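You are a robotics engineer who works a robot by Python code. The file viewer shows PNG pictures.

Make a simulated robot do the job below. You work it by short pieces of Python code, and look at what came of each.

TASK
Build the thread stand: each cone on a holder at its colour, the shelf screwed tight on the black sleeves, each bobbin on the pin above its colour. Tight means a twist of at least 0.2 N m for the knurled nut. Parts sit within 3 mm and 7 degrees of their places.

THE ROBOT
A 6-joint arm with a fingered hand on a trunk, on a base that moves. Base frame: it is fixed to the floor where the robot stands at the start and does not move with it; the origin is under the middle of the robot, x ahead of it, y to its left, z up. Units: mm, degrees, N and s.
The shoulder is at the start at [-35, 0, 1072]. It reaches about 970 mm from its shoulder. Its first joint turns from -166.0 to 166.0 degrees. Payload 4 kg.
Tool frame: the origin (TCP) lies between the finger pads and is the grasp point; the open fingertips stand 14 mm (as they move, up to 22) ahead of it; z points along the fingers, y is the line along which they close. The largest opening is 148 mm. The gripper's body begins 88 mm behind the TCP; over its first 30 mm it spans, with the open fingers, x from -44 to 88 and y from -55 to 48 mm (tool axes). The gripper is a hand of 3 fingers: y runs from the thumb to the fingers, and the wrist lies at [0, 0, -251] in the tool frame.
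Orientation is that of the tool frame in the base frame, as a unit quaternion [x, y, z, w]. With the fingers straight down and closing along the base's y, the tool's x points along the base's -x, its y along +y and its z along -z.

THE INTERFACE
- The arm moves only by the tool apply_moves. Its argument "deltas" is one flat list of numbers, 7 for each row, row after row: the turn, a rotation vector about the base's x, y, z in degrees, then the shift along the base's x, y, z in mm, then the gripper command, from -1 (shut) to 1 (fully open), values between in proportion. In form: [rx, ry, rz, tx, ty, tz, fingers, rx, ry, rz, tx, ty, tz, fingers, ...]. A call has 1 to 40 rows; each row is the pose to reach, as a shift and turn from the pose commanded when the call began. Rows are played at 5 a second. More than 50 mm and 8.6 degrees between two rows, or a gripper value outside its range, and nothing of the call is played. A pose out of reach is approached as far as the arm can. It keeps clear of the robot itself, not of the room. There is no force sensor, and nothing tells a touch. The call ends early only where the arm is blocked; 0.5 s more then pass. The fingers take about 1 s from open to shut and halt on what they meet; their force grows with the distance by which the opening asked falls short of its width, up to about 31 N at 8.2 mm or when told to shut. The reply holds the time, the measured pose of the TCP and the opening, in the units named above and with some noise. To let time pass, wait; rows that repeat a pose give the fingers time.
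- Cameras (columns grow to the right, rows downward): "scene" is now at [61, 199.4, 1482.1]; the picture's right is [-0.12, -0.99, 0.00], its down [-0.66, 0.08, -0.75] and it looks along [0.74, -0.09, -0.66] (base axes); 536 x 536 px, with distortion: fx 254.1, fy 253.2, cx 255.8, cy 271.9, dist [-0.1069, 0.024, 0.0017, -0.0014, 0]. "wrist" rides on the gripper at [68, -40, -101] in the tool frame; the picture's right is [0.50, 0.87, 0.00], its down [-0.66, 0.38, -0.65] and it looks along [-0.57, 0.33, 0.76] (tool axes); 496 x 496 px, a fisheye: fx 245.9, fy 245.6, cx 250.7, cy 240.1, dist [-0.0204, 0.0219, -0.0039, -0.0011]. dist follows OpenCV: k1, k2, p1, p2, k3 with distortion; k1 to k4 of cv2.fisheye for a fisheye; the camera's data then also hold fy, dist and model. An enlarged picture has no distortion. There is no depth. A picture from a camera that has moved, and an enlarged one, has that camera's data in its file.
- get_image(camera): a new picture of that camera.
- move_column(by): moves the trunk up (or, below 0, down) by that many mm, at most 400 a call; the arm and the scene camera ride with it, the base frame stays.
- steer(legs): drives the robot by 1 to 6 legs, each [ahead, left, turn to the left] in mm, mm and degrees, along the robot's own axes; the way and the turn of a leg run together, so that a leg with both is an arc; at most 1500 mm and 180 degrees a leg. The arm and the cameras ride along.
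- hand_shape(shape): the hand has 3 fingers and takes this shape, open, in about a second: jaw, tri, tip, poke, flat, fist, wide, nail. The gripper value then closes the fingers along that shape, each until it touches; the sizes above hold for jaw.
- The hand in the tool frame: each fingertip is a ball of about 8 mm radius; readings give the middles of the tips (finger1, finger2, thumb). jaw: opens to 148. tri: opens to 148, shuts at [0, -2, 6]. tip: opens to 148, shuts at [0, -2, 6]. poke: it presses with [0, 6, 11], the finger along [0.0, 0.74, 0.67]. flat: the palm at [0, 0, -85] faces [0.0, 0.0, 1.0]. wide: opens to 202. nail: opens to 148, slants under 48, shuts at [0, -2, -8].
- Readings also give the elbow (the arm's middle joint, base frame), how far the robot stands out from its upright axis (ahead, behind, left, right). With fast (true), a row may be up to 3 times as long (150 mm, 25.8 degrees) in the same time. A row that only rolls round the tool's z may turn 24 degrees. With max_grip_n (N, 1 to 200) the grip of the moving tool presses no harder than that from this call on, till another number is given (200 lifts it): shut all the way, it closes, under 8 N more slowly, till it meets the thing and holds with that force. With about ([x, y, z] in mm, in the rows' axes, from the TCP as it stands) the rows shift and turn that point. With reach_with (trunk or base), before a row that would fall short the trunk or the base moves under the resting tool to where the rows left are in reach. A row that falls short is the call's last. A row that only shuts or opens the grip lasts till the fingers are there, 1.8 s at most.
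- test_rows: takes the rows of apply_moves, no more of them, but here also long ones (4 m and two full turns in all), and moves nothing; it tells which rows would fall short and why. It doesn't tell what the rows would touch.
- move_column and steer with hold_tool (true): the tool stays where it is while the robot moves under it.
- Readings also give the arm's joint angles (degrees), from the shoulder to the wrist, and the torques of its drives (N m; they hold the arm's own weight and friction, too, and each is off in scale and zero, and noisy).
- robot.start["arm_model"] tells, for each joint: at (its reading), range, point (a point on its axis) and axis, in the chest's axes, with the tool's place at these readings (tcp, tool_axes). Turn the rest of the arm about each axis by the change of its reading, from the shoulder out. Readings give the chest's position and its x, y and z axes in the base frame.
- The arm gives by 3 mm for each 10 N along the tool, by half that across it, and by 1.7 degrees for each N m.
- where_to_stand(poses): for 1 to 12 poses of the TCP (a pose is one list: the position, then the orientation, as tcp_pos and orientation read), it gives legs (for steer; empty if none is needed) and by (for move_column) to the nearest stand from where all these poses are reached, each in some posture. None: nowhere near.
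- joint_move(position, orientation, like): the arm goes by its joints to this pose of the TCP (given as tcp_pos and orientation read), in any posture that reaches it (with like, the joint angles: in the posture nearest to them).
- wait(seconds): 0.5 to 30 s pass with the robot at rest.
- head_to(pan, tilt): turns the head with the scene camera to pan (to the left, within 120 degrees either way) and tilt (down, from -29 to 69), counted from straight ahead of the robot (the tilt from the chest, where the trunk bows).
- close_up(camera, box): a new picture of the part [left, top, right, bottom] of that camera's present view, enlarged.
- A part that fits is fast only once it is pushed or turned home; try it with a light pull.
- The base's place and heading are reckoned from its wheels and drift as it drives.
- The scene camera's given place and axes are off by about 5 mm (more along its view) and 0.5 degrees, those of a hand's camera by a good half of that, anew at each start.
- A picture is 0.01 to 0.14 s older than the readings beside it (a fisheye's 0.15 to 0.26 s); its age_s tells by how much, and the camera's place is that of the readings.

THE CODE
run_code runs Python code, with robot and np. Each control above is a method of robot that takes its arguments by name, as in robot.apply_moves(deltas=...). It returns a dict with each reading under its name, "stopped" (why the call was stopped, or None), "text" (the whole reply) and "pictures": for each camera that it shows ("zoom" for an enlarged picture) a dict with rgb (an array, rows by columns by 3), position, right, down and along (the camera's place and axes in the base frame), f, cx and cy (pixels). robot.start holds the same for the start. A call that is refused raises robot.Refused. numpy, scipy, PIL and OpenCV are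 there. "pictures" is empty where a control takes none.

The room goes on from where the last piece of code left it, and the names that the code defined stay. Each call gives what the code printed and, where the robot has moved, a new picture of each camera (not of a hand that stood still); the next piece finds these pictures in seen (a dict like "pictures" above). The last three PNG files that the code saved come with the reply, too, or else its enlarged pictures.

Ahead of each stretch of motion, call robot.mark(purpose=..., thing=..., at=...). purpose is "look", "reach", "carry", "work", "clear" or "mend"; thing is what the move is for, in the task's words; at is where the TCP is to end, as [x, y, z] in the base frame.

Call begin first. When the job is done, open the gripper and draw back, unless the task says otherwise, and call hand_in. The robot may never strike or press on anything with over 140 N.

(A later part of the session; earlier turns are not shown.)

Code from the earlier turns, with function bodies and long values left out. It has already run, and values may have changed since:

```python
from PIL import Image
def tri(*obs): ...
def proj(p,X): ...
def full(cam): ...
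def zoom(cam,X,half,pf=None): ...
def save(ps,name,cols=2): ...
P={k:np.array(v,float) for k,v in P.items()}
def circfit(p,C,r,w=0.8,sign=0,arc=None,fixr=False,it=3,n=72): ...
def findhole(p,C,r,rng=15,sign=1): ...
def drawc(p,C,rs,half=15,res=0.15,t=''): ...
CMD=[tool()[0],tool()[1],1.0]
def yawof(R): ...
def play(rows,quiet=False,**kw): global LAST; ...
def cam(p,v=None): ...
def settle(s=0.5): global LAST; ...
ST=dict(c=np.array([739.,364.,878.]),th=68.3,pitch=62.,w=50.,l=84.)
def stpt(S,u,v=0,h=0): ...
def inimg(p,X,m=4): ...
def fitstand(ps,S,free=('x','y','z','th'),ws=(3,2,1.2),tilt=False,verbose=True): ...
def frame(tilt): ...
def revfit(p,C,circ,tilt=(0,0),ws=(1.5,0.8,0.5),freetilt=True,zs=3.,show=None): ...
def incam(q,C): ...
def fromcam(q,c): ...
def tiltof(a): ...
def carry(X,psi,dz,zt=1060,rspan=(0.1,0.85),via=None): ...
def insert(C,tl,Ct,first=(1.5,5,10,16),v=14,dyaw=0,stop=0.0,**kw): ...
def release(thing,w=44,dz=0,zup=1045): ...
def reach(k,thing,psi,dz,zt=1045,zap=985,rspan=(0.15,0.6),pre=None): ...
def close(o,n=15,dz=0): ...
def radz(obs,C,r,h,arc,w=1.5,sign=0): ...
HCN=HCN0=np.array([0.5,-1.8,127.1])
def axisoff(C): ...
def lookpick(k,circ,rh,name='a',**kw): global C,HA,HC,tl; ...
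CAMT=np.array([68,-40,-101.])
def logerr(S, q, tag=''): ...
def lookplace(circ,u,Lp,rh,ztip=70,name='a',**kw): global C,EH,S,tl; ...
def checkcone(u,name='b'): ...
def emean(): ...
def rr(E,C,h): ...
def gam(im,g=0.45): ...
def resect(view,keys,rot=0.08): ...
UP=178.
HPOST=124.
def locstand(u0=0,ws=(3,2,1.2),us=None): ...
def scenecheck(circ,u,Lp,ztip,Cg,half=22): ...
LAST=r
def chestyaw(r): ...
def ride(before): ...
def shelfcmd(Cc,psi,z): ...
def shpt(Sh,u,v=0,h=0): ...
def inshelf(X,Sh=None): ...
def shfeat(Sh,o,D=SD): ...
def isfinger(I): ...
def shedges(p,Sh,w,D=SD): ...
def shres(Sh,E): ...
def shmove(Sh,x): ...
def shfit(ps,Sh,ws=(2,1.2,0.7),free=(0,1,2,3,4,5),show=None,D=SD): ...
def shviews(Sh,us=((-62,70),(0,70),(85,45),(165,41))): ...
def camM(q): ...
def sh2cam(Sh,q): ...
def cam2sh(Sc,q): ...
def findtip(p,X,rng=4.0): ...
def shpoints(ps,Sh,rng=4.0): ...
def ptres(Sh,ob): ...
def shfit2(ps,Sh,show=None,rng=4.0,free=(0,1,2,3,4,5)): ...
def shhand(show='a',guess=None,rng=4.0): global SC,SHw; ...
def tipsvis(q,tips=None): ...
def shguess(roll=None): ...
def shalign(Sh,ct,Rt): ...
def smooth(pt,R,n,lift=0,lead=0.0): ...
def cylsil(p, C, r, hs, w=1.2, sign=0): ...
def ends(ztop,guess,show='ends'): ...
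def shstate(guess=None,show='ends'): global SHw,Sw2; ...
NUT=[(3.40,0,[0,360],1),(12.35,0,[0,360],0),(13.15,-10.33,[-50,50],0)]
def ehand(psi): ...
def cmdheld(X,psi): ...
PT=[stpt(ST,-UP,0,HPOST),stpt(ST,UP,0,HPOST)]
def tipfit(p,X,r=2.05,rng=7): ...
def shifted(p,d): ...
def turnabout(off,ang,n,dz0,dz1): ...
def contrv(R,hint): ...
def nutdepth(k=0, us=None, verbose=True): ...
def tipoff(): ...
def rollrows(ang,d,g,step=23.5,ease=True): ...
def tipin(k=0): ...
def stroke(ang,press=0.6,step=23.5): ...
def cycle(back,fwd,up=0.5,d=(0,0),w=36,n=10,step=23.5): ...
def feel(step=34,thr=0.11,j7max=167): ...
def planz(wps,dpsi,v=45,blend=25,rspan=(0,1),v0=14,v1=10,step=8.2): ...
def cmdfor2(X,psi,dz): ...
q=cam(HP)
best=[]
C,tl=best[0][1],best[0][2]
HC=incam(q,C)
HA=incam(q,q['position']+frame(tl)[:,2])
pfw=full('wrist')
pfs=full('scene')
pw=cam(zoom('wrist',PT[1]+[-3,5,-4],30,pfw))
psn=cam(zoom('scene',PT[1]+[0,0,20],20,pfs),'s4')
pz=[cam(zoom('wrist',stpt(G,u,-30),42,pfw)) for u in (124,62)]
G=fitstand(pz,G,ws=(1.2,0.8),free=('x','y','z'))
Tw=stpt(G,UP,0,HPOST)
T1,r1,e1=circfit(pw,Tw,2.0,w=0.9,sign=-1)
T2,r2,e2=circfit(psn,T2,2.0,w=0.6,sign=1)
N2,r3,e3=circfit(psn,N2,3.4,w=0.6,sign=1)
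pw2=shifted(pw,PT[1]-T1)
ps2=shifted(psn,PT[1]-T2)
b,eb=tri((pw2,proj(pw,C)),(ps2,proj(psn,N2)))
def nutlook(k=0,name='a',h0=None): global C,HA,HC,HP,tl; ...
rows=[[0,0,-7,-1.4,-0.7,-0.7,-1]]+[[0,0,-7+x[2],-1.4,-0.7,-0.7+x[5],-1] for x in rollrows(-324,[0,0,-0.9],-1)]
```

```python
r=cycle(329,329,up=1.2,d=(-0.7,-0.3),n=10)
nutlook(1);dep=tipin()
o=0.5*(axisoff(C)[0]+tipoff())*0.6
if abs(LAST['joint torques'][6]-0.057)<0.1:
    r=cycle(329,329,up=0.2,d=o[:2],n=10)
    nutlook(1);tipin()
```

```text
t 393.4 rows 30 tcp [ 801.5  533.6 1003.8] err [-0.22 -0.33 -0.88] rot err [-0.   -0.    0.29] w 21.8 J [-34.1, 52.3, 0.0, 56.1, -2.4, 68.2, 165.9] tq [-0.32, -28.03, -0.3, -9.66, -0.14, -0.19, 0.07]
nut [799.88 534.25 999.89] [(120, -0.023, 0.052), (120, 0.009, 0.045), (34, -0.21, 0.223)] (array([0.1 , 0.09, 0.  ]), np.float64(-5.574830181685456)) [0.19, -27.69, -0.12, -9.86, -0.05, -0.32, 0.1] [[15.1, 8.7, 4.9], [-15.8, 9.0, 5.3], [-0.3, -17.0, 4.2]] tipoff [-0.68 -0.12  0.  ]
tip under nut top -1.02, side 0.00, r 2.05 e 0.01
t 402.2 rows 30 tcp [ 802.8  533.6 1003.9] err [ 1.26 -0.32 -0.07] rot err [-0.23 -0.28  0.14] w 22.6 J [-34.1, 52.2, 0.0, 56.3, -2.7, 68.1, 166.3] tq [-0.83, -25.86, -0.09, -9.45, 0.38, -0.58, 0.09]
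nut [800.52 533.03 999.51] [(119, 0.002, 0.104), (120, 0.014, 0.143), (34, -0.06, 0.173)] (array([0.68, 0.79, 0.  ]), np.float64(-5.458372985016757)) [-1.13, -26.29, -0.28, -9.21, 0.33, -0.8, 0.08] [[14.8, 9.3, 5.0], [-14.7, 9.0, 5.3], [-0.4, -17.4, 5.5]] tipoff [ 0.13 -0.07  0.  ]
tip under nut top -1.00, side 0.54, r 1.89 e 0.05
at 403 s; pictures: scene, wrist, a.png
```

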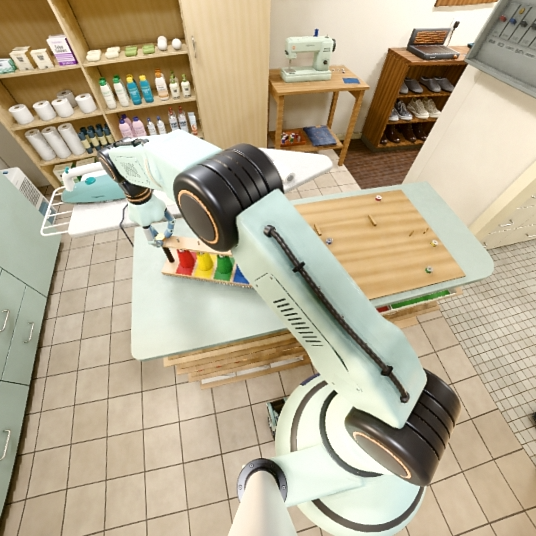

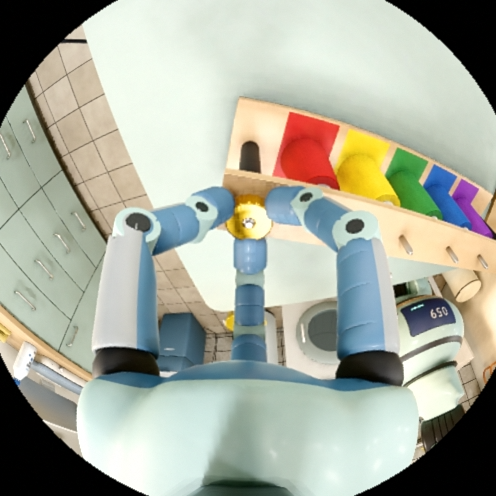

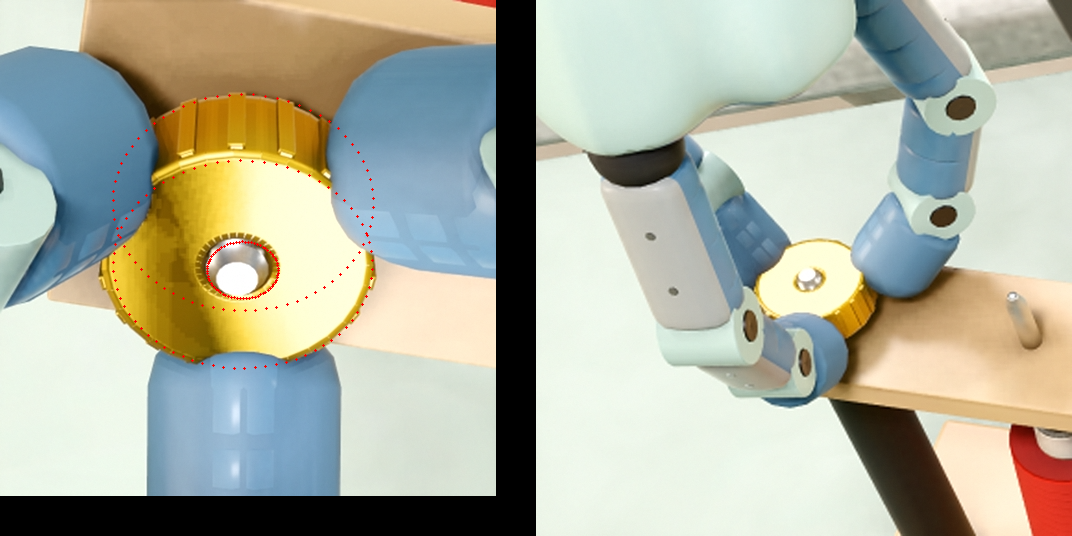

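```python
r=cycle(258,141,up=0.2,d=(0.1,0.2),n=18);print(r['fingertips'])
if LAST['joint torques'][6]-0.057<0.3: print(feel(step=18,thr=0.30,j7max=167));settle();print(LAST['joint torques'])
pfs=full('scene');save([zoom('wrist',C,42),zoom('scene',PT[1],22,pfs)],'a')
```

```text
t 408.8 rows 19 tcp [ 803.2  533.1 1004. ] err [ 1.56 -1.02  0.22] rot err [ 0.16 -0.02 -0.29] w 20.9 J [-33.9, 52.3, 0.0, 56.2, -2.4, 68.2, 49.3] tq [-1.64, -24.91, -0.06, -9.04, 0.57, -0.8, 0.08]
[[14.6, 7.8, 5.1], [-15.3, 7.7, 5.0], [-0.5, -16.8, 5.2]]
410.0 J7 67.0 torque 0.12 [-1.44, -26.06, -0.15, -9.65, 0.53, -1.0, 0.19] [[16.0, 8.8, 4.3], [-14.2, 8.3, 5.2], [-0.5, -16.8, 5.2]]
410.8 J7 85.0 torque 0.17 [-0.22, -25.78, -0.05, -9.93, 0.2, -1.31, 0.24] [[16.0, 8.8, 4.3], [-14.2, 8.3, 5.2], [-0.5, -16.8, 5.2]]
411.5 J7 103.1 torque 0.20 [0.17, -26.31, -0.28, -10.28, 0.04, -1.4, 0.26] [[16.4, 7.4, 4.7], [-14.2, 8.3, 5.2], [-0.5, -16.8, 5.2]]
412.8 J7 120.6 torque 0.18 [-1.76, -24.14, -0.13, -7.51, 0.83, 0.06, 0.25] [[15.6, 5.6, 4.2], [-14.1, 11.0, 5.4], [0.8, -16.0, 5.3]]
413.5 J7 138.3 torque 0.39 [-2.21, -23.71, -0.23, -6.05, 1.09, 0.84, 0.45] [[15.6, 5.6, 4.2], [-15.4, 11.1, 5.0], [0.8, -16.0, 5.3]]
True
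[-2.34, -23.81, 0.07, -5.93, 1.19, 0.88, 0.43]
at 414 s; pictures: scene, wrist, a.png
```

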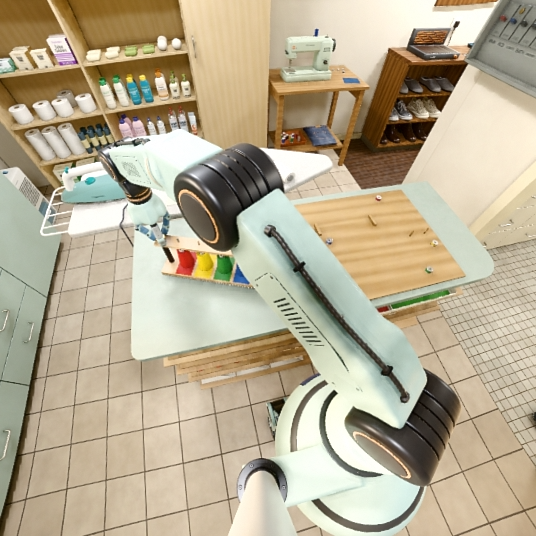

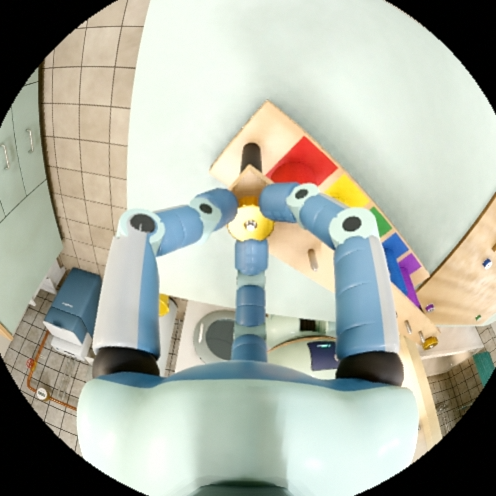

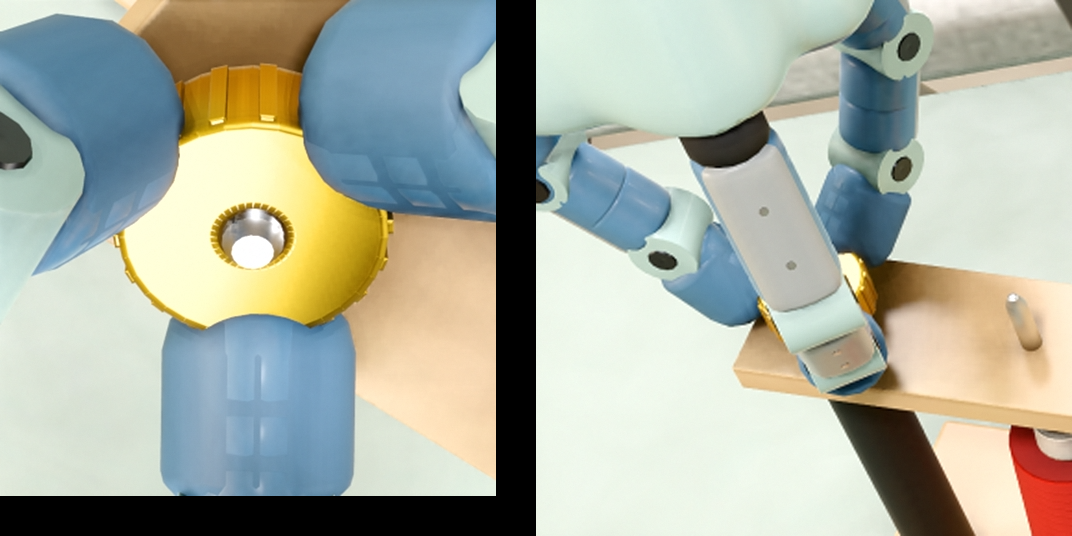

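```python
for i in range(3):
    r=settle();print(r['time'],r['joint torques'],r['fingertips'])
save([zoom('wrist',C,42)],'a')
```

```text
414.5 [-2.38, -23.72, -0.13, -6.03, 1.21, 0.78, 0.4] [[15.6, 5.6, 4.2], [-16.4, 9.1, 5.1], [0.8, -16.0, 5.3]]
415.0 [-2.3, -23.67, -0.05, -6.36, 1.21, 0.83, 0.42] [[15.6, 5.6, 4.2], [-16.4, 9.1, 5.1], [0.8, -16.0, 5.3]]
415.5 [-2.37, -23.66, -0.16, -6.36, 1.21, 0.84, 0.42] [[15.6, 5.6, 4.2], [-16.4, 9.1, 5.1], [0.8, -16.0, 5.3]]
at 416 s; pictures: scene, wrist, a.png
```

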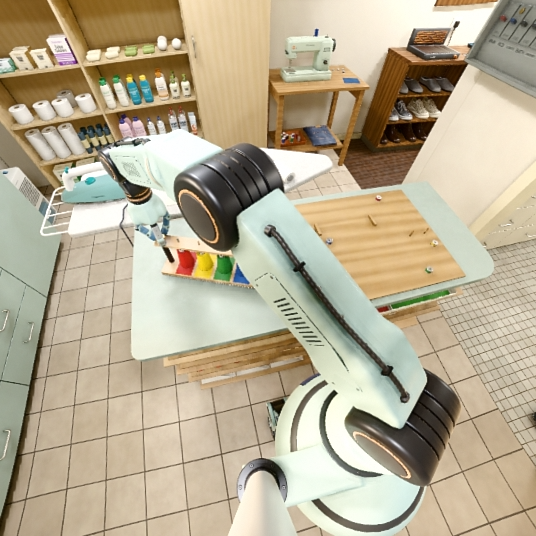

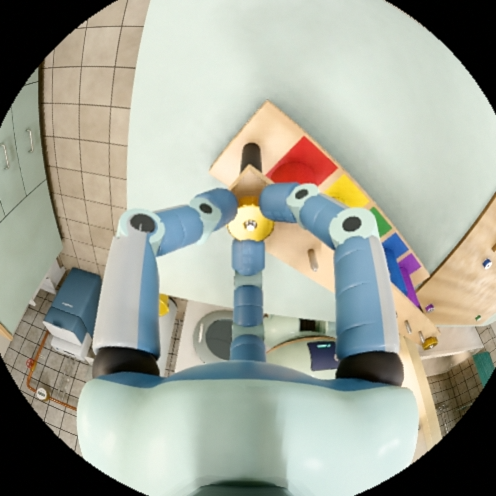

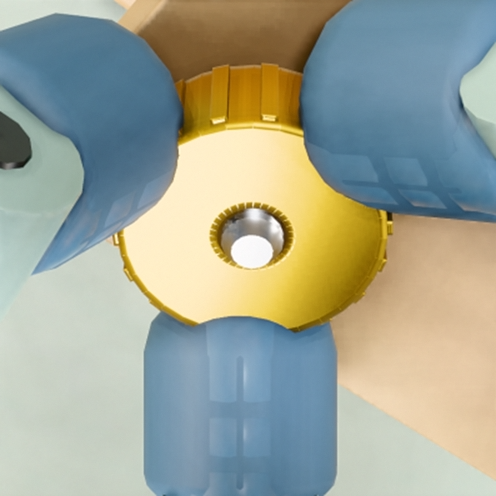

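```python
release("knurled nut",42)
tg=np.array([669.5,202.8,1004.6]);c=CMD[0].copy();psi0=yawof(CMD[1]);dpsi=(-112-psi0)%360;print(psi0,dpsi)
robot.mark(purpose="reach",thing="knurled nut",at=tg.tolist())
rows=planz([[c[0],c[1],1052],[tg[0],tg[1],1052],tg],dpsi,blend=[25,25],rspan=(0.07,0.92))
print(np.round(rows[:,2:6],1))
r=play(rows,max_grip_n=20);settle()
HC=np.array([0.3,-9.5,135.5]);nutlook(0)
```

```text
166.00140023245712 81.99859976754288
[[   0.     0.     0.    16.4]
 [   3.5   -2.9   -7.4   43.8]
 [  11.5  -16.   -40.1   48.5]
 [  19.6  -29.4  -73.6   48.5]
 [  27.6  -42.7 -107.1   48.5]
 [  35.6  -56.1 -140.7   48.5]
 [  43.6  -69.5 -174.2   48.5]
 [  51.7  -82.9 -207.7   48.5]
 [  59.7  -96.2 -241.3   48.5]
 [  67.7 -109.6 -274.8   48.5]
 [  75.7 -123.  -308.3   48.5]
 [  82.  -131.7 -330.3   33.6]
 [  82.  -132.1 -331.3   12.7]
 [  82.  -132.1 -331.3    1.1]]
t 419.7 rows 14 tcp [ 671.7  203.  1004.4] err [ 2.2  0.2 -0.2] rot err [0.06 0.32 0.24] w 42.8 J [-5.4, 18.4, 0.0, 118.7, -0.6, 39.2, 27.8] tq [0.48, -14.86, -0.13, -5.6, -0.03, -0.09, 0.1]
nut [ 670.39  204.8  1005.  ] [(120, 0.057, 0.087), (120, -0.042, 0.092), (34, -0.035, 0.128)] (array([-2.63,  4.39,  0.01]), np.float64(-0.3365221426703364)) [0.54, -15.05, -0.11, -5.82, 0.05, 0.01, 0.06] [[25.8, 15.3, 6.8], [-24.6, 14.0, 5.4], [0.3, -29.7, 5.0]] tipoff [0.02 1.04 0.  ]
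at 420 s; pictures: scene, wrist, a.png
```

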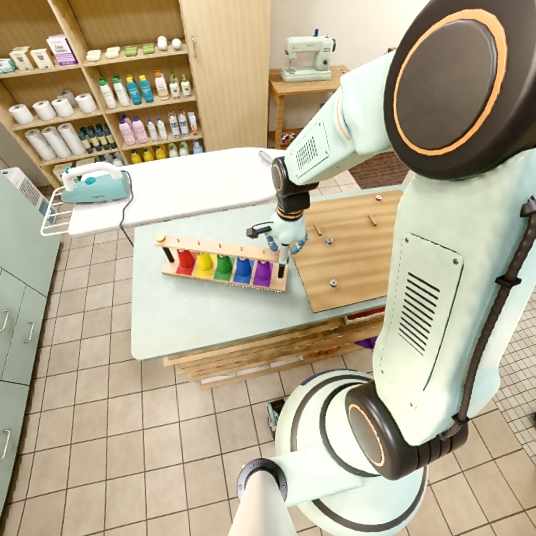

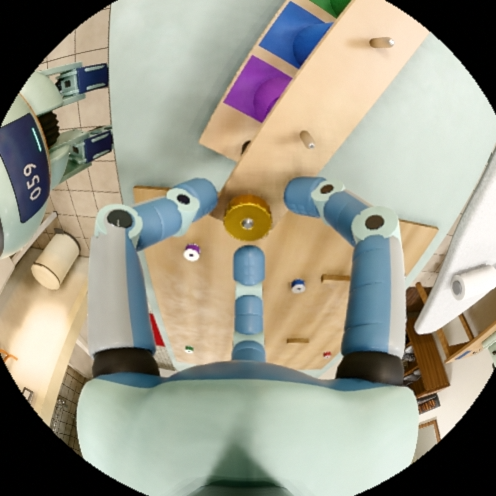

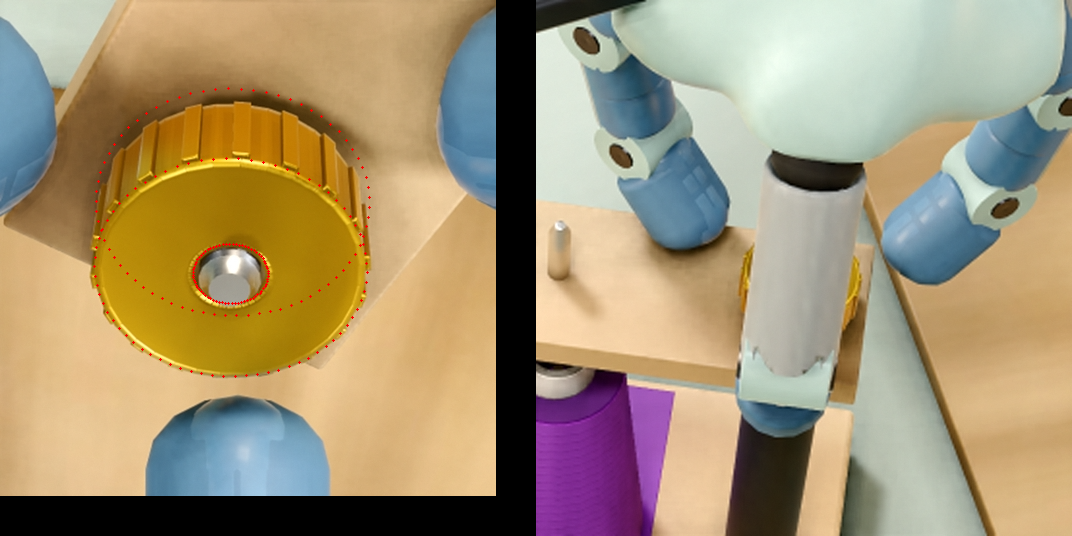

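```python
q=cam(HP);d=C-q['position'];C0=q['position']+d*(998.6-q['position'][2])/d[2]
C,tl,info,im=revfit(q,C0,NUT,(0,0),ws=(0.4,0.3,0.25),freetilt=False);o,h=axisoff(C);print(C,info,o,h)
assert np.hypot(*o[:2])<3.5
robot.mark(purpose="work",thing="knurled nut",at=(CMD[0]+[o[0],o[1],-0.4]).tolist())
close(o*0.85,20,dz=-0.4)
rib0=zoom('wrist',C,42)
print(feel(step=12,thr=0.33,j7max=110));settle();print(LAST['joint torques'])
save([rib0,zoom('wrist',C,42),zoom('scene',PT[0],22)],'a',3)
```

```text
[670.88 200.25 999.19] [(119, 0.051, 0.087), (120, 0.023, 0.048), (34, -0.132, 0.138)] [-2.13 -0.16  0.01] -6.138222715677225
t 421.8 rows 2 tcp [ 670.4  201.8 1003.9] err [ 2.71 -0.86 -0.3 ] rot err [0.03 0.16 0.24] w 19.8 J [-5.3, 18.2, 0.0, 119.1, -0.6, 38.9, 27.9] tq [0.79, -14.14, -0.06, -5.55, 0.12, 0.04, 0.04]
[[14.5, 9.8, 6.1], [-15.3, 9.4, 6.7], [0.3, -16.0, 5.5]]
422.5 J7 39.8 torque 0.07 [-0.25, -16.12, -0.08, -7.28, 0.73, -0.73, 0.13] [[17.8, 8.2, 5.9], [-14.2, 9.8, 5.4], [0.3, -16.0, 5.5]]
423.2 J7 51.6 torque 0.24 [-0.46, -15.94, -0.13, -6.9, 0.79, -0.51, 0.31] [[19.3, 5.7, 6.6], [-11.7, 9.9, 4.6], [0.1, -15.6, 5.1]]
423.9 J7 63.7 torque 0.18 [1.71, -15.34, -0.11, -6.6, -0.4, 0.0, 0.25] [[16.6, 3.9, 5.7], [-14.6, 10.9, 5.4], [-0.3, -15.3, 4.9]]
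424.6 J7 75.6 torque 0.36 [3.44, -15.23, 0.0, -5.88, -0.59, 0.48, 0.43] [[17.4, 2.9, 5.3], [-12.8, 12.0, 4.1], [-0.3, -15.3, 4.9]]
True
[3.21, -15.23, -0.16, -5.1, -0.5, 0.68, 0.36]
at 425 s; pictures: scene, wrist, a.png
```

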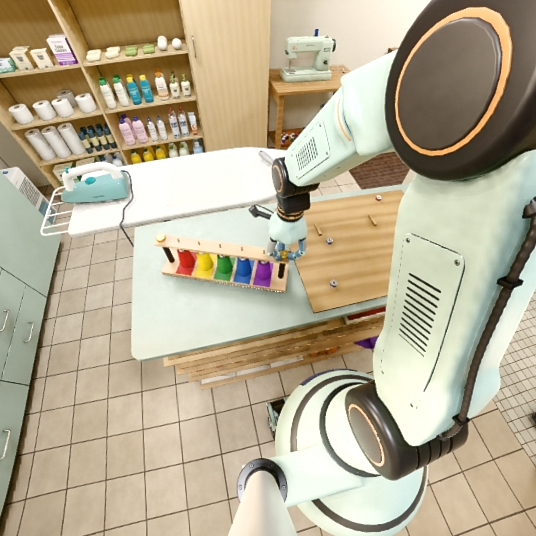

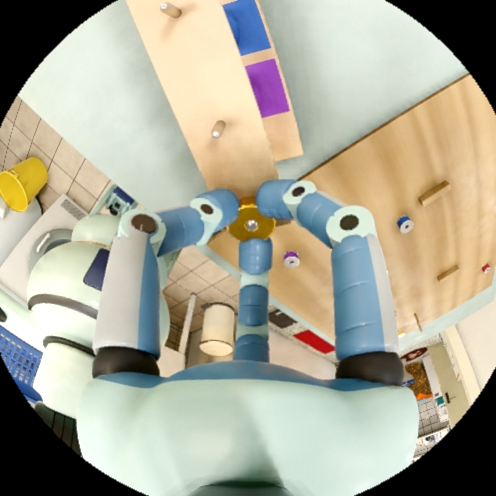

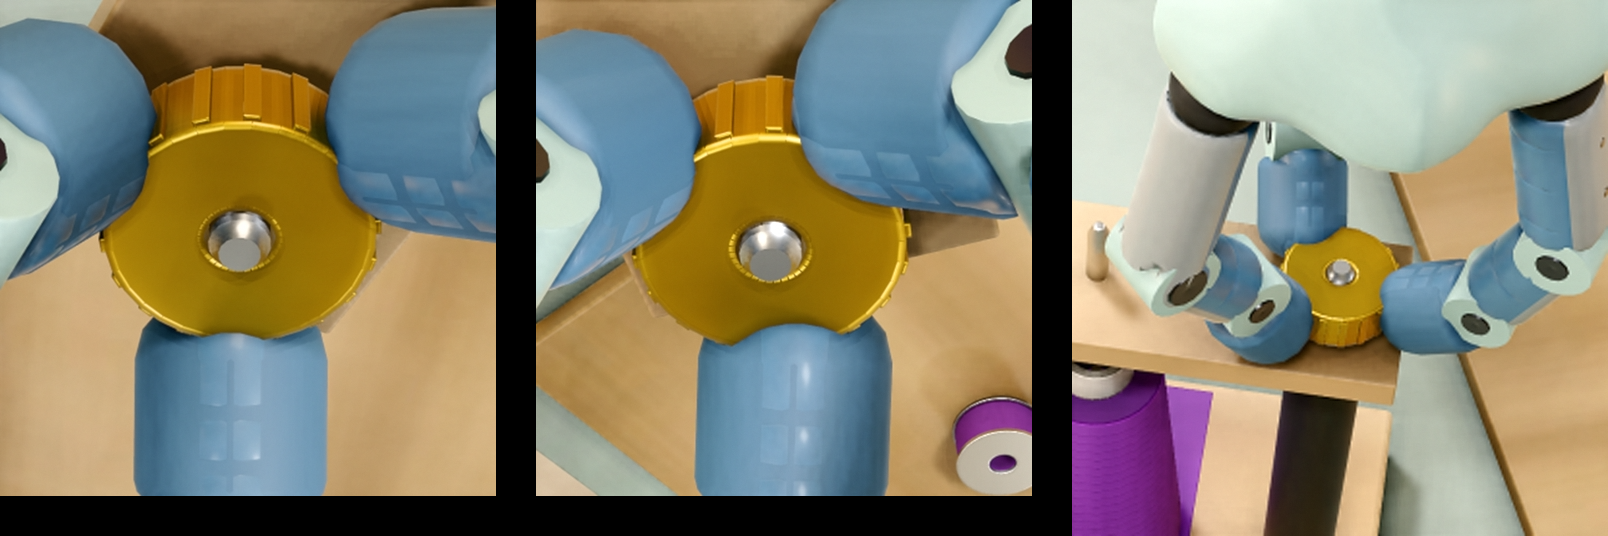

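```python
pfs=full('scene');ims=[];PB={}
for k in ('bP','bB','bG','bY','bR'):
    p=cam(zoom('scene',P[k],20,pfs),'s4');H,sc=findhole(p,P[k],3.1,14)
    best=None
    H1,rh,e=circfit(p,H,3.1,w=0.8,sign=1);H2,r2,e2=circfit(p,H1,10.75,w=1.0)
    print(k,H1,'rh %.2f e %.2f'%(rh,e),'R %.2f e %.2f'%(r2,e2),H2-H1,'moved',H1-P[k]);PB[k]=H1
    ims.append(drawc(p,H1,[rh,10.75],half=20,res=0.125,t=k))
save(ims,'a',5)
sz=[zoom('scene',stpt(ST,u,30),24,pfs) for u in (-110,0,110)]
S_=fitstand([cam(p,'s4') for p in sz],ST,ws=(3,2,1.2),free=('x','y','th'))
```

```text
bP [615.39  45.25 878.58] rh 3.06 e 0.06 R 10.82 e 0.05 [-0.01 -0.04  0.  ] moved [ 1.02 -2.73  0.  ]
bB [777.43  -2.6  878.58] rh 3.06 e 0.07 R 10.85 e 0.08 [-0.09  0.05  0.  ] moved [ 0.84 -3.24  0.  ]
bG [ 600.52 -304.96  878.58] rh 3.05 e 0.33 R 10.50 e 0.50 [-0.26  0.17  0.  ] moved [  5.48 -12.81   0.  ]
bY [ 698.98 -365.08  878.58] rh 3.10 e 0.39 R 10.67 e 0.46 [ 0.47 -0.7   0.  ] moved [ 6.41 13.41  0.  ]
bR [ 945.89 -282.05  878.58] rh 3.12 e 0.11 R 10.78 e 0.11 [-0.12  0.08  0.  ] moved [ 0.3  -3.67  0.  ]
stand [739.42 365.12 876.4 ] th 68.22 pitch 62.00 w 52.00 l 90.00 n 288 med 0.108
at 425 s; pictures: a.png
```

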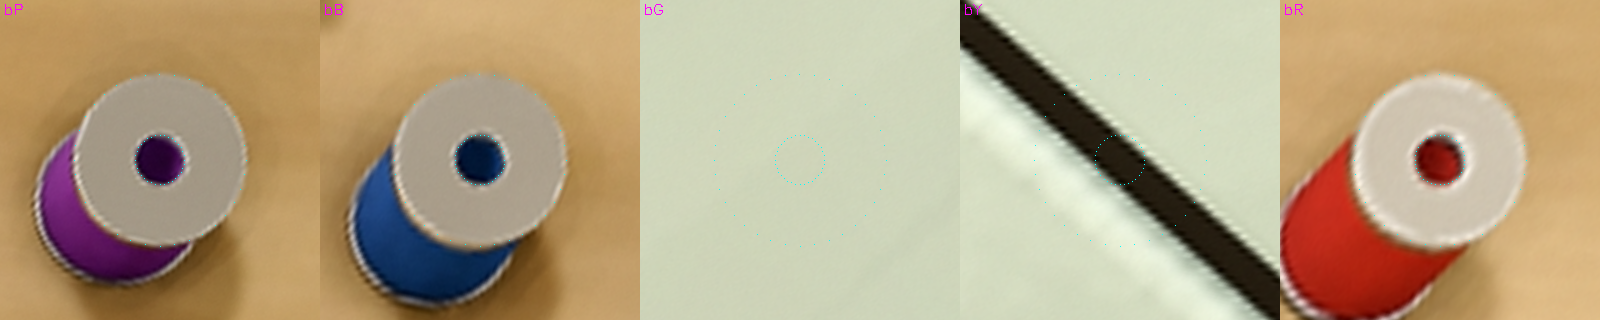

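```python
for k in ('bP','bB','bR'): P[k]=PB[k]
P['bG']=P['bG']+[0.2,-2.7,0];P['bY']=P['bY']+[0,-2.9,0]
BOB=[(3.1,0,[-80,80],1),(10.75,0,[80,280],0),(10.55,0,[-70,70],0),(10.75,-11.9,[-55,55],0)]
def mapoff(X): return np.array([3.9,np.interp(X[1],[-300,-30,200,530],[1.2,1.8,-2.7,-3.0]),0])
def reachb(k,thing,psi,zt=1045,via=None,rspan=(0.1,0.85),dz=6.8):
    tg=P[k]-mapoff(P[k])+[0,0,dz];c=CMD[0].copy();dpsi=(psi-yawof(CMD[1])+180)%360-180
    robot.mark(purpose="reach",thing=thing,at=(tg-[0,0,3]).tolist())
    u=(c-tg)[:2];L=np.linalg.norm(u);u/=L
    w=[[c[0],c[1],zt]]+(via or [[*(tg[:2]+u*min(0.45*L,110)),zt-10]])+[[tg[0],tg[1],935],tg]
    rows=planz(w,dpsi,blend=[25]+[50]*(len(w)-3)+[28],rspan=rspan)
    r=play(rows,max_grip_n=9);settle();return rows
def boblook(k=None,name='a',free=False,pr=True):
    global C,tl,HC,HA,HP
    pf=full('wrist');q=cam(pf);C0=fromcam(q,HC);HP=zoom('wrist',C0-[0,0,4],42,pf);q=cam(HP)
    C1,_=findhole(q,C0,3.0,9 if k else 5);best=[]
    for sc in (0.97,0.985,1.0,1.015,1.03):
        c_,t_,info,im=revfit(q,q['position']+(C1-q['position'])*sc,BOB,(0,0),ws=(0.8,0.5,0.3),freetilt=free);best.append((sum(i[2] for i in info),c_,t_,info,im))
    best.sort(key=lambda b:b[0]);_,C,tl,info,im=best[0];HC=incam(q,C);o,h=axisoff(C)
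    print('bobbin',C,'tilt',tl,info,'off',o,'top above TCP %.2f'%h,'others',[(round(b[0],2),round(b[1][2],1)) for b in best[1:4]])
    save([im],name);return o,h
release("knurled nut",40)
rows=reachb('bP',"purple bobbin",-172);print(np.round(rows[:,2:6],0))
q=cam(full('wrist'));HC=fromcam(q,HCN0)-[0,0,14.5];HC=incam(q,HC)
o,h=boblook('bP')
```

```text
t 428.8 rows 10 tcp [611.4  43.3 884.4] err [-0.09 -1.62 -0.98] rot err [0.11 0.01 0.49] w 40.3 J [18.6, 30.6, 0.0, 128.7, 4.9, 17.1, 58.8] tq [0.89, -16.39, -0.05, -3.52, 0.05, -0.13, 0.07]
[[   0.    0.    0.   15.]
 [  -1.   -3.   -9.   37.]
 [  -3.  -16.  -44.   36.]
 [  -5.  -29.  -81.   23.]
 [  -7.  -39. -110.   -3.]
 [  -9.  -48. -134.  -35.]
 [ -11.  -54. -152.  -64.]
 [ -12.  -56. -158.  -90.]
 [ -12.  -56. -158. -108.]
 [ -12.  -56. -158. -119.]]
bobbin [611.08  44.81 876.29] tilt [0. 0.] [(54, 0.074, 0.074), (67, 0.021, 0.033), (47, 0.267, 0.267), (37, -0.049, 0.049)] off [2.2  4.89 0.01] top above TCP -8.56 others [(0.43, np.float64(876.3)), (0.43, np.float64(876.3)), (0.44, np.float64(876.3))]
at 429 s; pictures: scene, wrist, a.png
```

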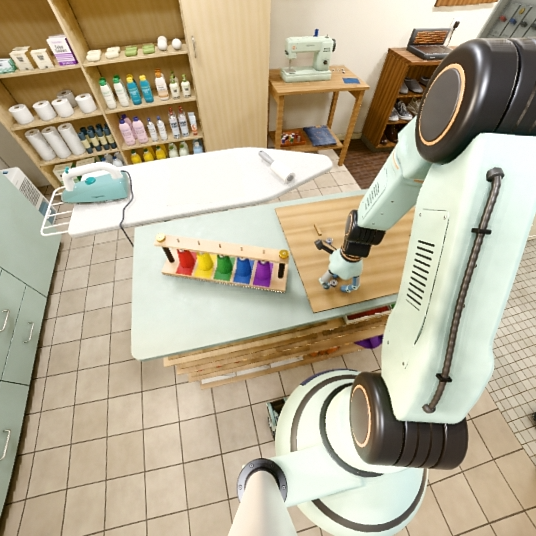

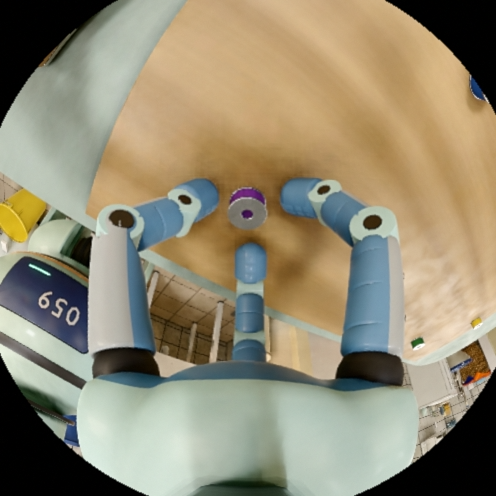

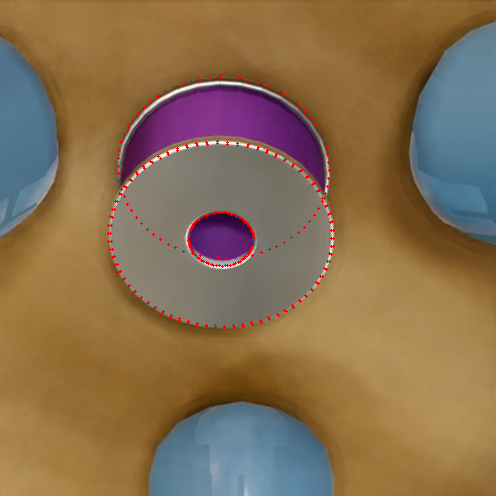

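```python
BOB=[(3.17,0,[-80,80],1),(10.77,0,[80,280],0),(10.82,0,[-70,70],0),(10.72,-11.9,[-55,55],0)]
HCB=incam(cam(HP),fromcam(cam(HP),HCN0)-[0,0,11.5])
close(o,9,dz=-1.4);settle()
HC=HCB.copy();o,h=boblook(free=True);print(tipoff(),LAST['joint torques'])
```

```text
t 431.2 rows 2 tcp [613.3  48.1 884.1] err [-0.39 -1.72  0.12] rot err [0.11 0.01 0.49] w 17.3 J [17.7, 30.8, 0.0, 128.6, 4.8, 16.9, 59.8] tq [1.08, -15.79, -0.03, -3.73, 0.06, -0.04, 0.04]
[[14.4, 7.8, 6.0], [-14.5, 6.7, 5.8], [-0.6, -14.6, 4.7]]
bobbin [609.94  45.51 876.34] tilt [0.54 1.72] [(54, 0.021, 0.026), (67, 0.02, 0.052), (47, -0.011, 0.041), (37, -0.027, 0.062)] off [-0.45 -0.    0.  ] top above TCP -7.88 others [(0.18, np.float64(876.3)), (0.18, np.float64(876.3)), (0.19, np.float64(876.3))]
[ 0.38 -1.   -0.  ] [1.04, -15.85, -0.45, -3.59, 0.04, 0.0, 0.07]
at 432 s; pictures: scene, wrist, a.png
```

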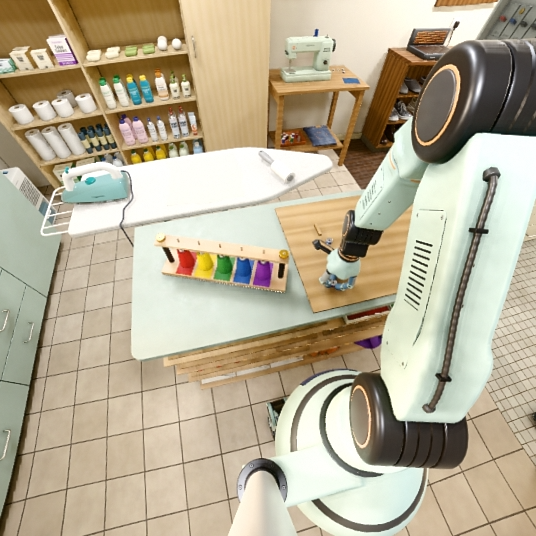

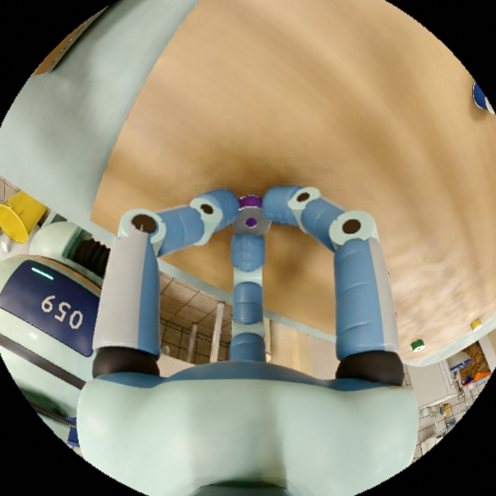

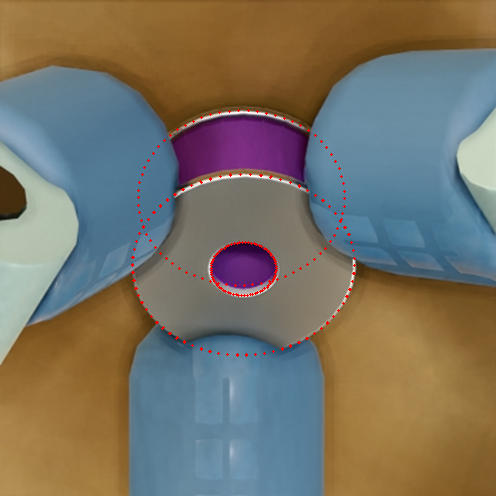

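```python
PIN={k:stpt(ST,u,0,108+17.7) for k,u in dict(bP=-124,bB=-62,bG=0,bY=62,bR=124).items()};PU=dict(bP=-124,bB=-62,bG=0,bY=62,bR=124)
tg=PIN['bP']-mapoff(PIN['bP'])+[0,0,12+22+6.0];print(tg)
robot.mark(purpose="carry",thing="purple bobbin",at=(tg-[0,0,39]).tolist())
r=play([[0,0,0,0,0,z,-1] for z in (4,12,20)]);settle()
o,h=boblook(free=True);print(LAST['fingertips'])
```

```text
[ 689.95  253.09 1042.1 ]
t 432.7 rows 3 tcp [611.5  49.5 904.6] err [-2.19 -0.32  0.62] rot err [ 0.12 -0.11  0.49] w 17.7 J [17.6, 27.5, 0.0, 129.1, 4.1, 19.7, 60.6] tq [0.98, -15.24, -0.06, -3.89, 0.03, 0.03, 0.11]
bobbin [610.41  48.08 897.7 ] tilt [0.72 1.87] [(54, 0.027, 0.03), (67, 0.014, 0.061), (47, -0.011, 0.032), (37, -0.028, 0.07)] off [-0.35 -0.16 -0.  ] top above TCP -7.96 others [(0.23, np.float64(896.4)), (0.24, np.float64(896.4)), (0.24, np.float64(896.4))]
[[14.4, 7.8, 6.0], [-14.5, 6.7, 5.8], [-0.6, -14.6, 4.7]]
at 433 s; pictures: scene, wrist, a.png
```

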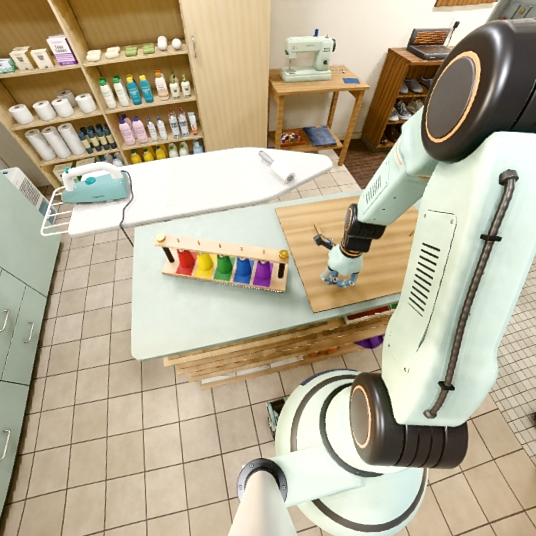

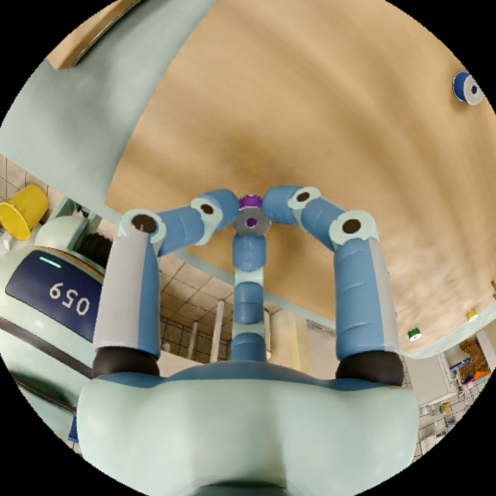

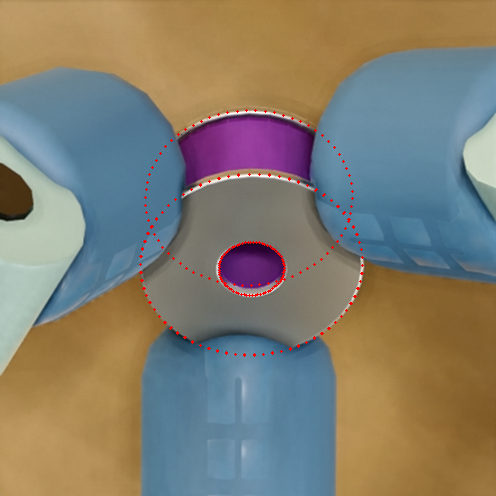

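```python
def pinlook(k,name='a'):
    global C,tl,dB
    o,h=boblook(free=True,name='b');u=PU[k];im0=np.array(Image.open('b.png'))
    pfw=full('wrist');pfs=full('scene');q=cam(pfw)
    e=q['position']-(CMD[0]+CMD[1].apply(CAMT))-ehand(yawof(CMD[1]))
    G=dict(ST);G['c']=ST['c']+e*[1,1,0];G['th']=68.28
    pz=[cam(zoom('wrist',stpt(G,uu,v),42,pfw)) for uu in (-124,-62,0,62,124) for v in (-33,33) if abs(uu-u)<130 and inimg(pfw,stpt(G,uu,v)[None],15)[0]]
    G=fitstand(pz,G,ws=(2.2,2,1.5,1.2),free=('x','y'),verbose=False);G=fitstand(pz,G,ws=(1.2,0.8),free=('x','y','z'))
    Tw=stpt(G,u,0,125.7)+SHOFF;pw=cam(zoom('wrist',Tw-[0,0,4],24,pfw))
    T1,s1=findtip(pw,Tw,3.0);T1,r1,e1=circfit(pw,T1,0.95,w=0.35,sign=-1,fixr=True)
    psn=cam(zoom('scene',PIN[k]+[0,0,18],20,pfs),'s4');T2,s2=findtip(psn,PIN[k]+SHOFF,2.0)
    N2,_=findhole(psn,C-(T1-T2),3.1,4);N2,r3,e3=circfit(psn,N2,3.1,w=0.6,sign=1)
    b,eb=tri((shifted(pw,T2-T1),proj(pw,C)),(psn,proj(psn,N2)))
    print('pin by stand',Tw,'seen',T1,'e %.2f'%e1,'scene',T2-PIN[k],'\nbobbin top - pin tip: wrist',C-T1,'both',b-T2,eb,'hole r %.2f e %.2f'%(r3,e3))
    save([im0,drawc(pw,T1,[0.95],half=10,res=0.04),drawc(psn,T2,[0.95],half=10,res=0.04),drawc(psn,N2,[r3,10.75],half=16,res=0.064)],name,4)
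    dB=(C-T1,b-T2);return dB
SHOFF=np.array([0.3,0.5,0])
c=CMD[0].copy()
rows=planz([[c[0]+3,c[1]+8,1000],[c[0]+25,c[1]+65,1056],[tg[0],tg[1],1058],tg],0,blend=[40,40,15]);print(np.round(rows[:,3:6]+c,0))
r=play(rows);settle()
pinlook('bP')
```

```text
[[ 614.   51.  921.]
 [ 615.   54.  951.]
 [ 618.   62.  993.]
 [ 628.   87. 1029.]
 [ 642.  123. 1052.]
 [ 657.  165. 1057.]
 [ 671.  203. 1057.]
 [ 682.  233. 1058.]
 [ 690.  252. 1054.]
 [ 690.  253. 1042.]]
t 435.7 rows 10 tcp [ 689.6  256.8 1043.5] err [-0.35  3.71  1.4 ] rot err [0.11 0.01 0.38] w 17.8 J [-11.9, 17.5, 0.0, 111.7, -0.9, 46.8, 94.5] tq [0.85, -15.34, -0.15, -6.2, 0.11, -0.13, 0.02]
bobbin [ 687.94  252.03 1034.09] tilt [0.37 2.56] [(54, 0.027, 0.036), (67, 0.002, 0.086), (47, -0.023, 0.083), (37, -0.01, 0.057)] off [-1.12 -1.29 -0.  ] top above TCP -9.42 others [(0.27, np.float64(1034.2)), (0.33, np.float64(1034.2)), (0.33, np.float64(1034.1))]
stand [ 627.06  108.65 1145.31] th 68.28 pitch 62.00 w 52.00 l 90.00 n 0 med nan
pin by stand [ 581.47   -6.05 1271.01] seen [ 584.73   -3.08 1271.01] e 0.12 scene [0.26 0.7  0.  ] 
bobbin top - pin tip: wrist [ 103.21  255.12 -236.92] both [ 107.85  261.34 -227.65] [2.03 2.03] hole r 3.00 e 0.33
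at 436 s; pictures: scene, wrist, b.png, a.png
```

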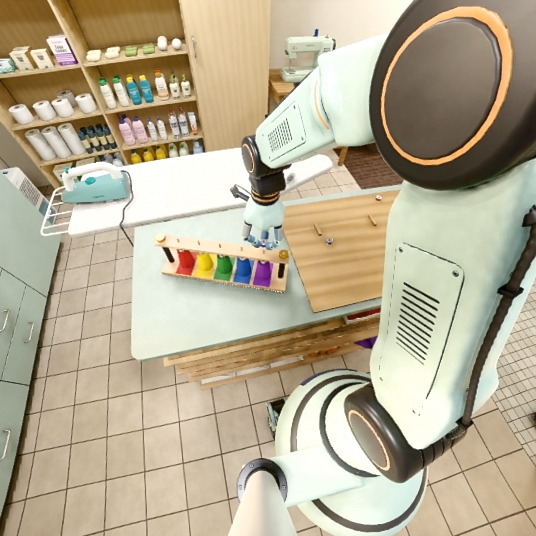

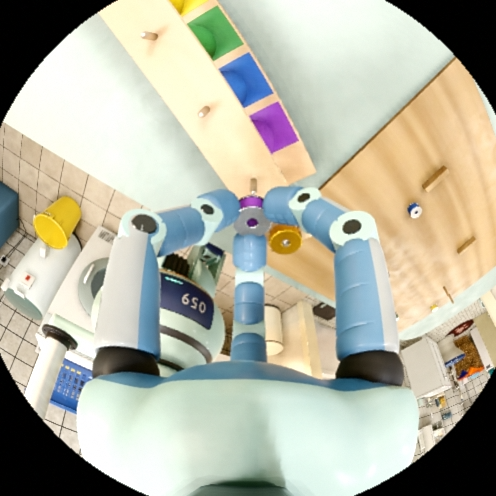

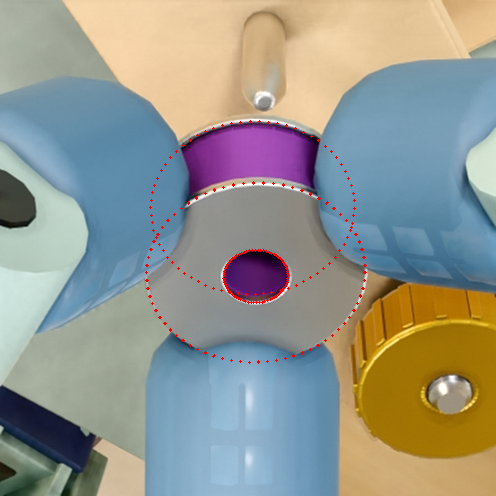

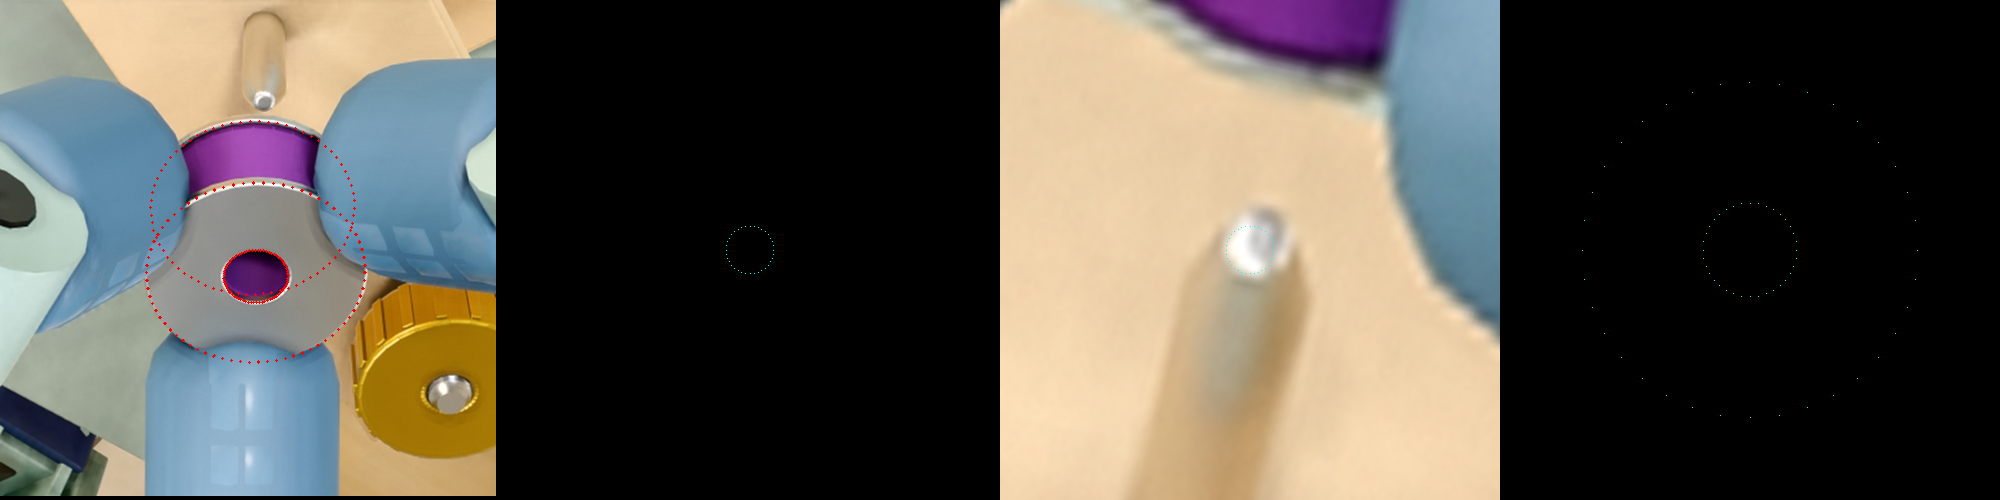

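```python
def boblook(k=None,name='a',free=False,pr=True):
    global C,tl,HC,HA,HP
    pf=full('wrist');q=cam(pf);C0=fromcam(q,HC);HP=zoom('wrist',C0-[0,0,4],42,pf);q=cam(HP)
    C1,_=findhole(q,C0,3.0,9 if k else 5);v=(q['position']-C1)*[1,1,0];C1=C1-0.25*v/np.linalg.norm(v);best=[]
    for sc in (0.97,0.98,0.99,1.0,1.01,1.02,1.03):
        c_,t_,info,im=revfit(q,q['position']+(C1-q['position'])*sc,BOB,(0,0),ws=(0.7,0.45,0.3),freetilt=False)
        if free: c_,t_,info,im=revfit(q,c_,BOB,(0,0),ws=(0.3,0.3),freetilt=True)
        best.append((sum(i[2] for i in info),c_,t_,info,im))
    best.sort(key=lambda b:b[0]);_,C,tl,info,im=best[0];HC=incam(q,C);o,h=axisoff(C)
    print('bobbin',C,'tilt',tl,info,'off',o,'top above TCP %.2f'%h,'others',[(round(b[0],2),round(float(b[1][2]),1)) for b in best[1:4]])
    if name: save([im],name)
    global BIM;BIM=im
    return o,h
def pinlook(k,name='a'):
    global C,tl,dB
    o,h=boblook(free=True,name=None);u=PU[k]
    pfw=full('wrist');pfs=full('scene');q=cam(pfw)
    Tw=np.array([C[0],C[1],PIN[k][2]]);pw=cam(zoom('wrist',Tw-[0,0,4],24,pfw));T0,s1=findtip(pw,Tw+(pw['position']-Tw)*[1,1,0]*0.02,4.5)
    G=dict(ST);G['c']=ST['c']+(T0-PIN[k]-SHOFF)*[1,1,0];G['th']=68.28
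    pz=[cam(zoom('wrist',stpt(G,uu,v),42,pfw)) for uu in (-124,-62,0,62,124) for v in (-33,33) if abs(uu-u)<130 and inimg(pfw,stpt(G,uu,v)[None],15)[0]]
    try:
        G1=fitstand(pz,G,ws=(2.2,2,1.5,1.2),free=('x','y'),verbose=False);G1=fitstand(pz,G1,ws=(1.2,0.8),free=('x','y','z'))
        if np.linalg.norm(G1['c']-G['c'])<5: G=G1
        else: print('stand fit rejected')
    except Exception as ex: print('stand fit failed',ex)
    Tw=stpt(G,u,0,125.7)+SHOFF
    T1,s1=findtip(pw,Tw,2.5);T1,r1,e1=circfit(pw,T1,1.0,w=0.4,fixr=True)
    psn=cam(zoom('scene',PIN[k]+[0,0,18],20,pfs),'s4');T2=PIN[k]+SHOFF;sl,n=cylsil(psn,T2,2.5,np.linspace(-12,-7,6),w=1.0);T2=T2+sl[0]*n
    N2,_=findhole(psn,C-(T1-T2),3.1,4);N2,r3,e3=circfit(psn,N2,3.1,w=0.6,sign=1)
    b,eb=tri((shifted(pw,T2-T1),proj(pw,C)),(psn,proj(psn,N2)))
    print('pin by stand',Tw,'seen',T1,'e %.2f'%e1,'scene',T2-PIN[k],sl,'\nbobbin top - pin tip: wrist',C-T1,'both',b-T2,eb,'hole r %.2f e %.2f'%(r3,e3))
    save([BIM,drawc(pw,T1,[0.95],half=10,res=0.04),drawc(psn,T2,[0.95],half=10,res=0.04),drawc(psn,N2,[r3,10.75],half=16,res=0.064)],name,4)
    dB=(C-T1,b-T2);return dB
SHOFF=np.array([0.3,0.3,0])
pinlook('bP');
```

```text
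bobbin [ 687.64  251.79 1033.63] tilt [-0.38  0.68] [(54, 0.043, 0.045), (67, 0.03, 0.124), (47, -0.079, 0.153), (37, -0.012, 0.047)] off [-1.42 -1.53 -0.  ] top above TCP -9.89 others [(0.38, 1033.6), (0.38, 1033.7), (0.38, 1033.7)]
stand [734.46 366.93 876.99] th 68.28 pitch 62.00 w 52.00 l 90.00 n 203 med 0.039
pin by stand [ 688.87  252.04 1002.69] seen [ 689.96  252.59 1002.69] e 0.10 scene [0.32 0.39 0.  ] [0.09 2.45] 
bobbin top - pin tip: wrist [-2.32 -0.8  30.94] both [-0.1   1.02 34.71] [0.05 0.05] hole r 3.10 e 0.05
at 436 s; pictures: a.png
```

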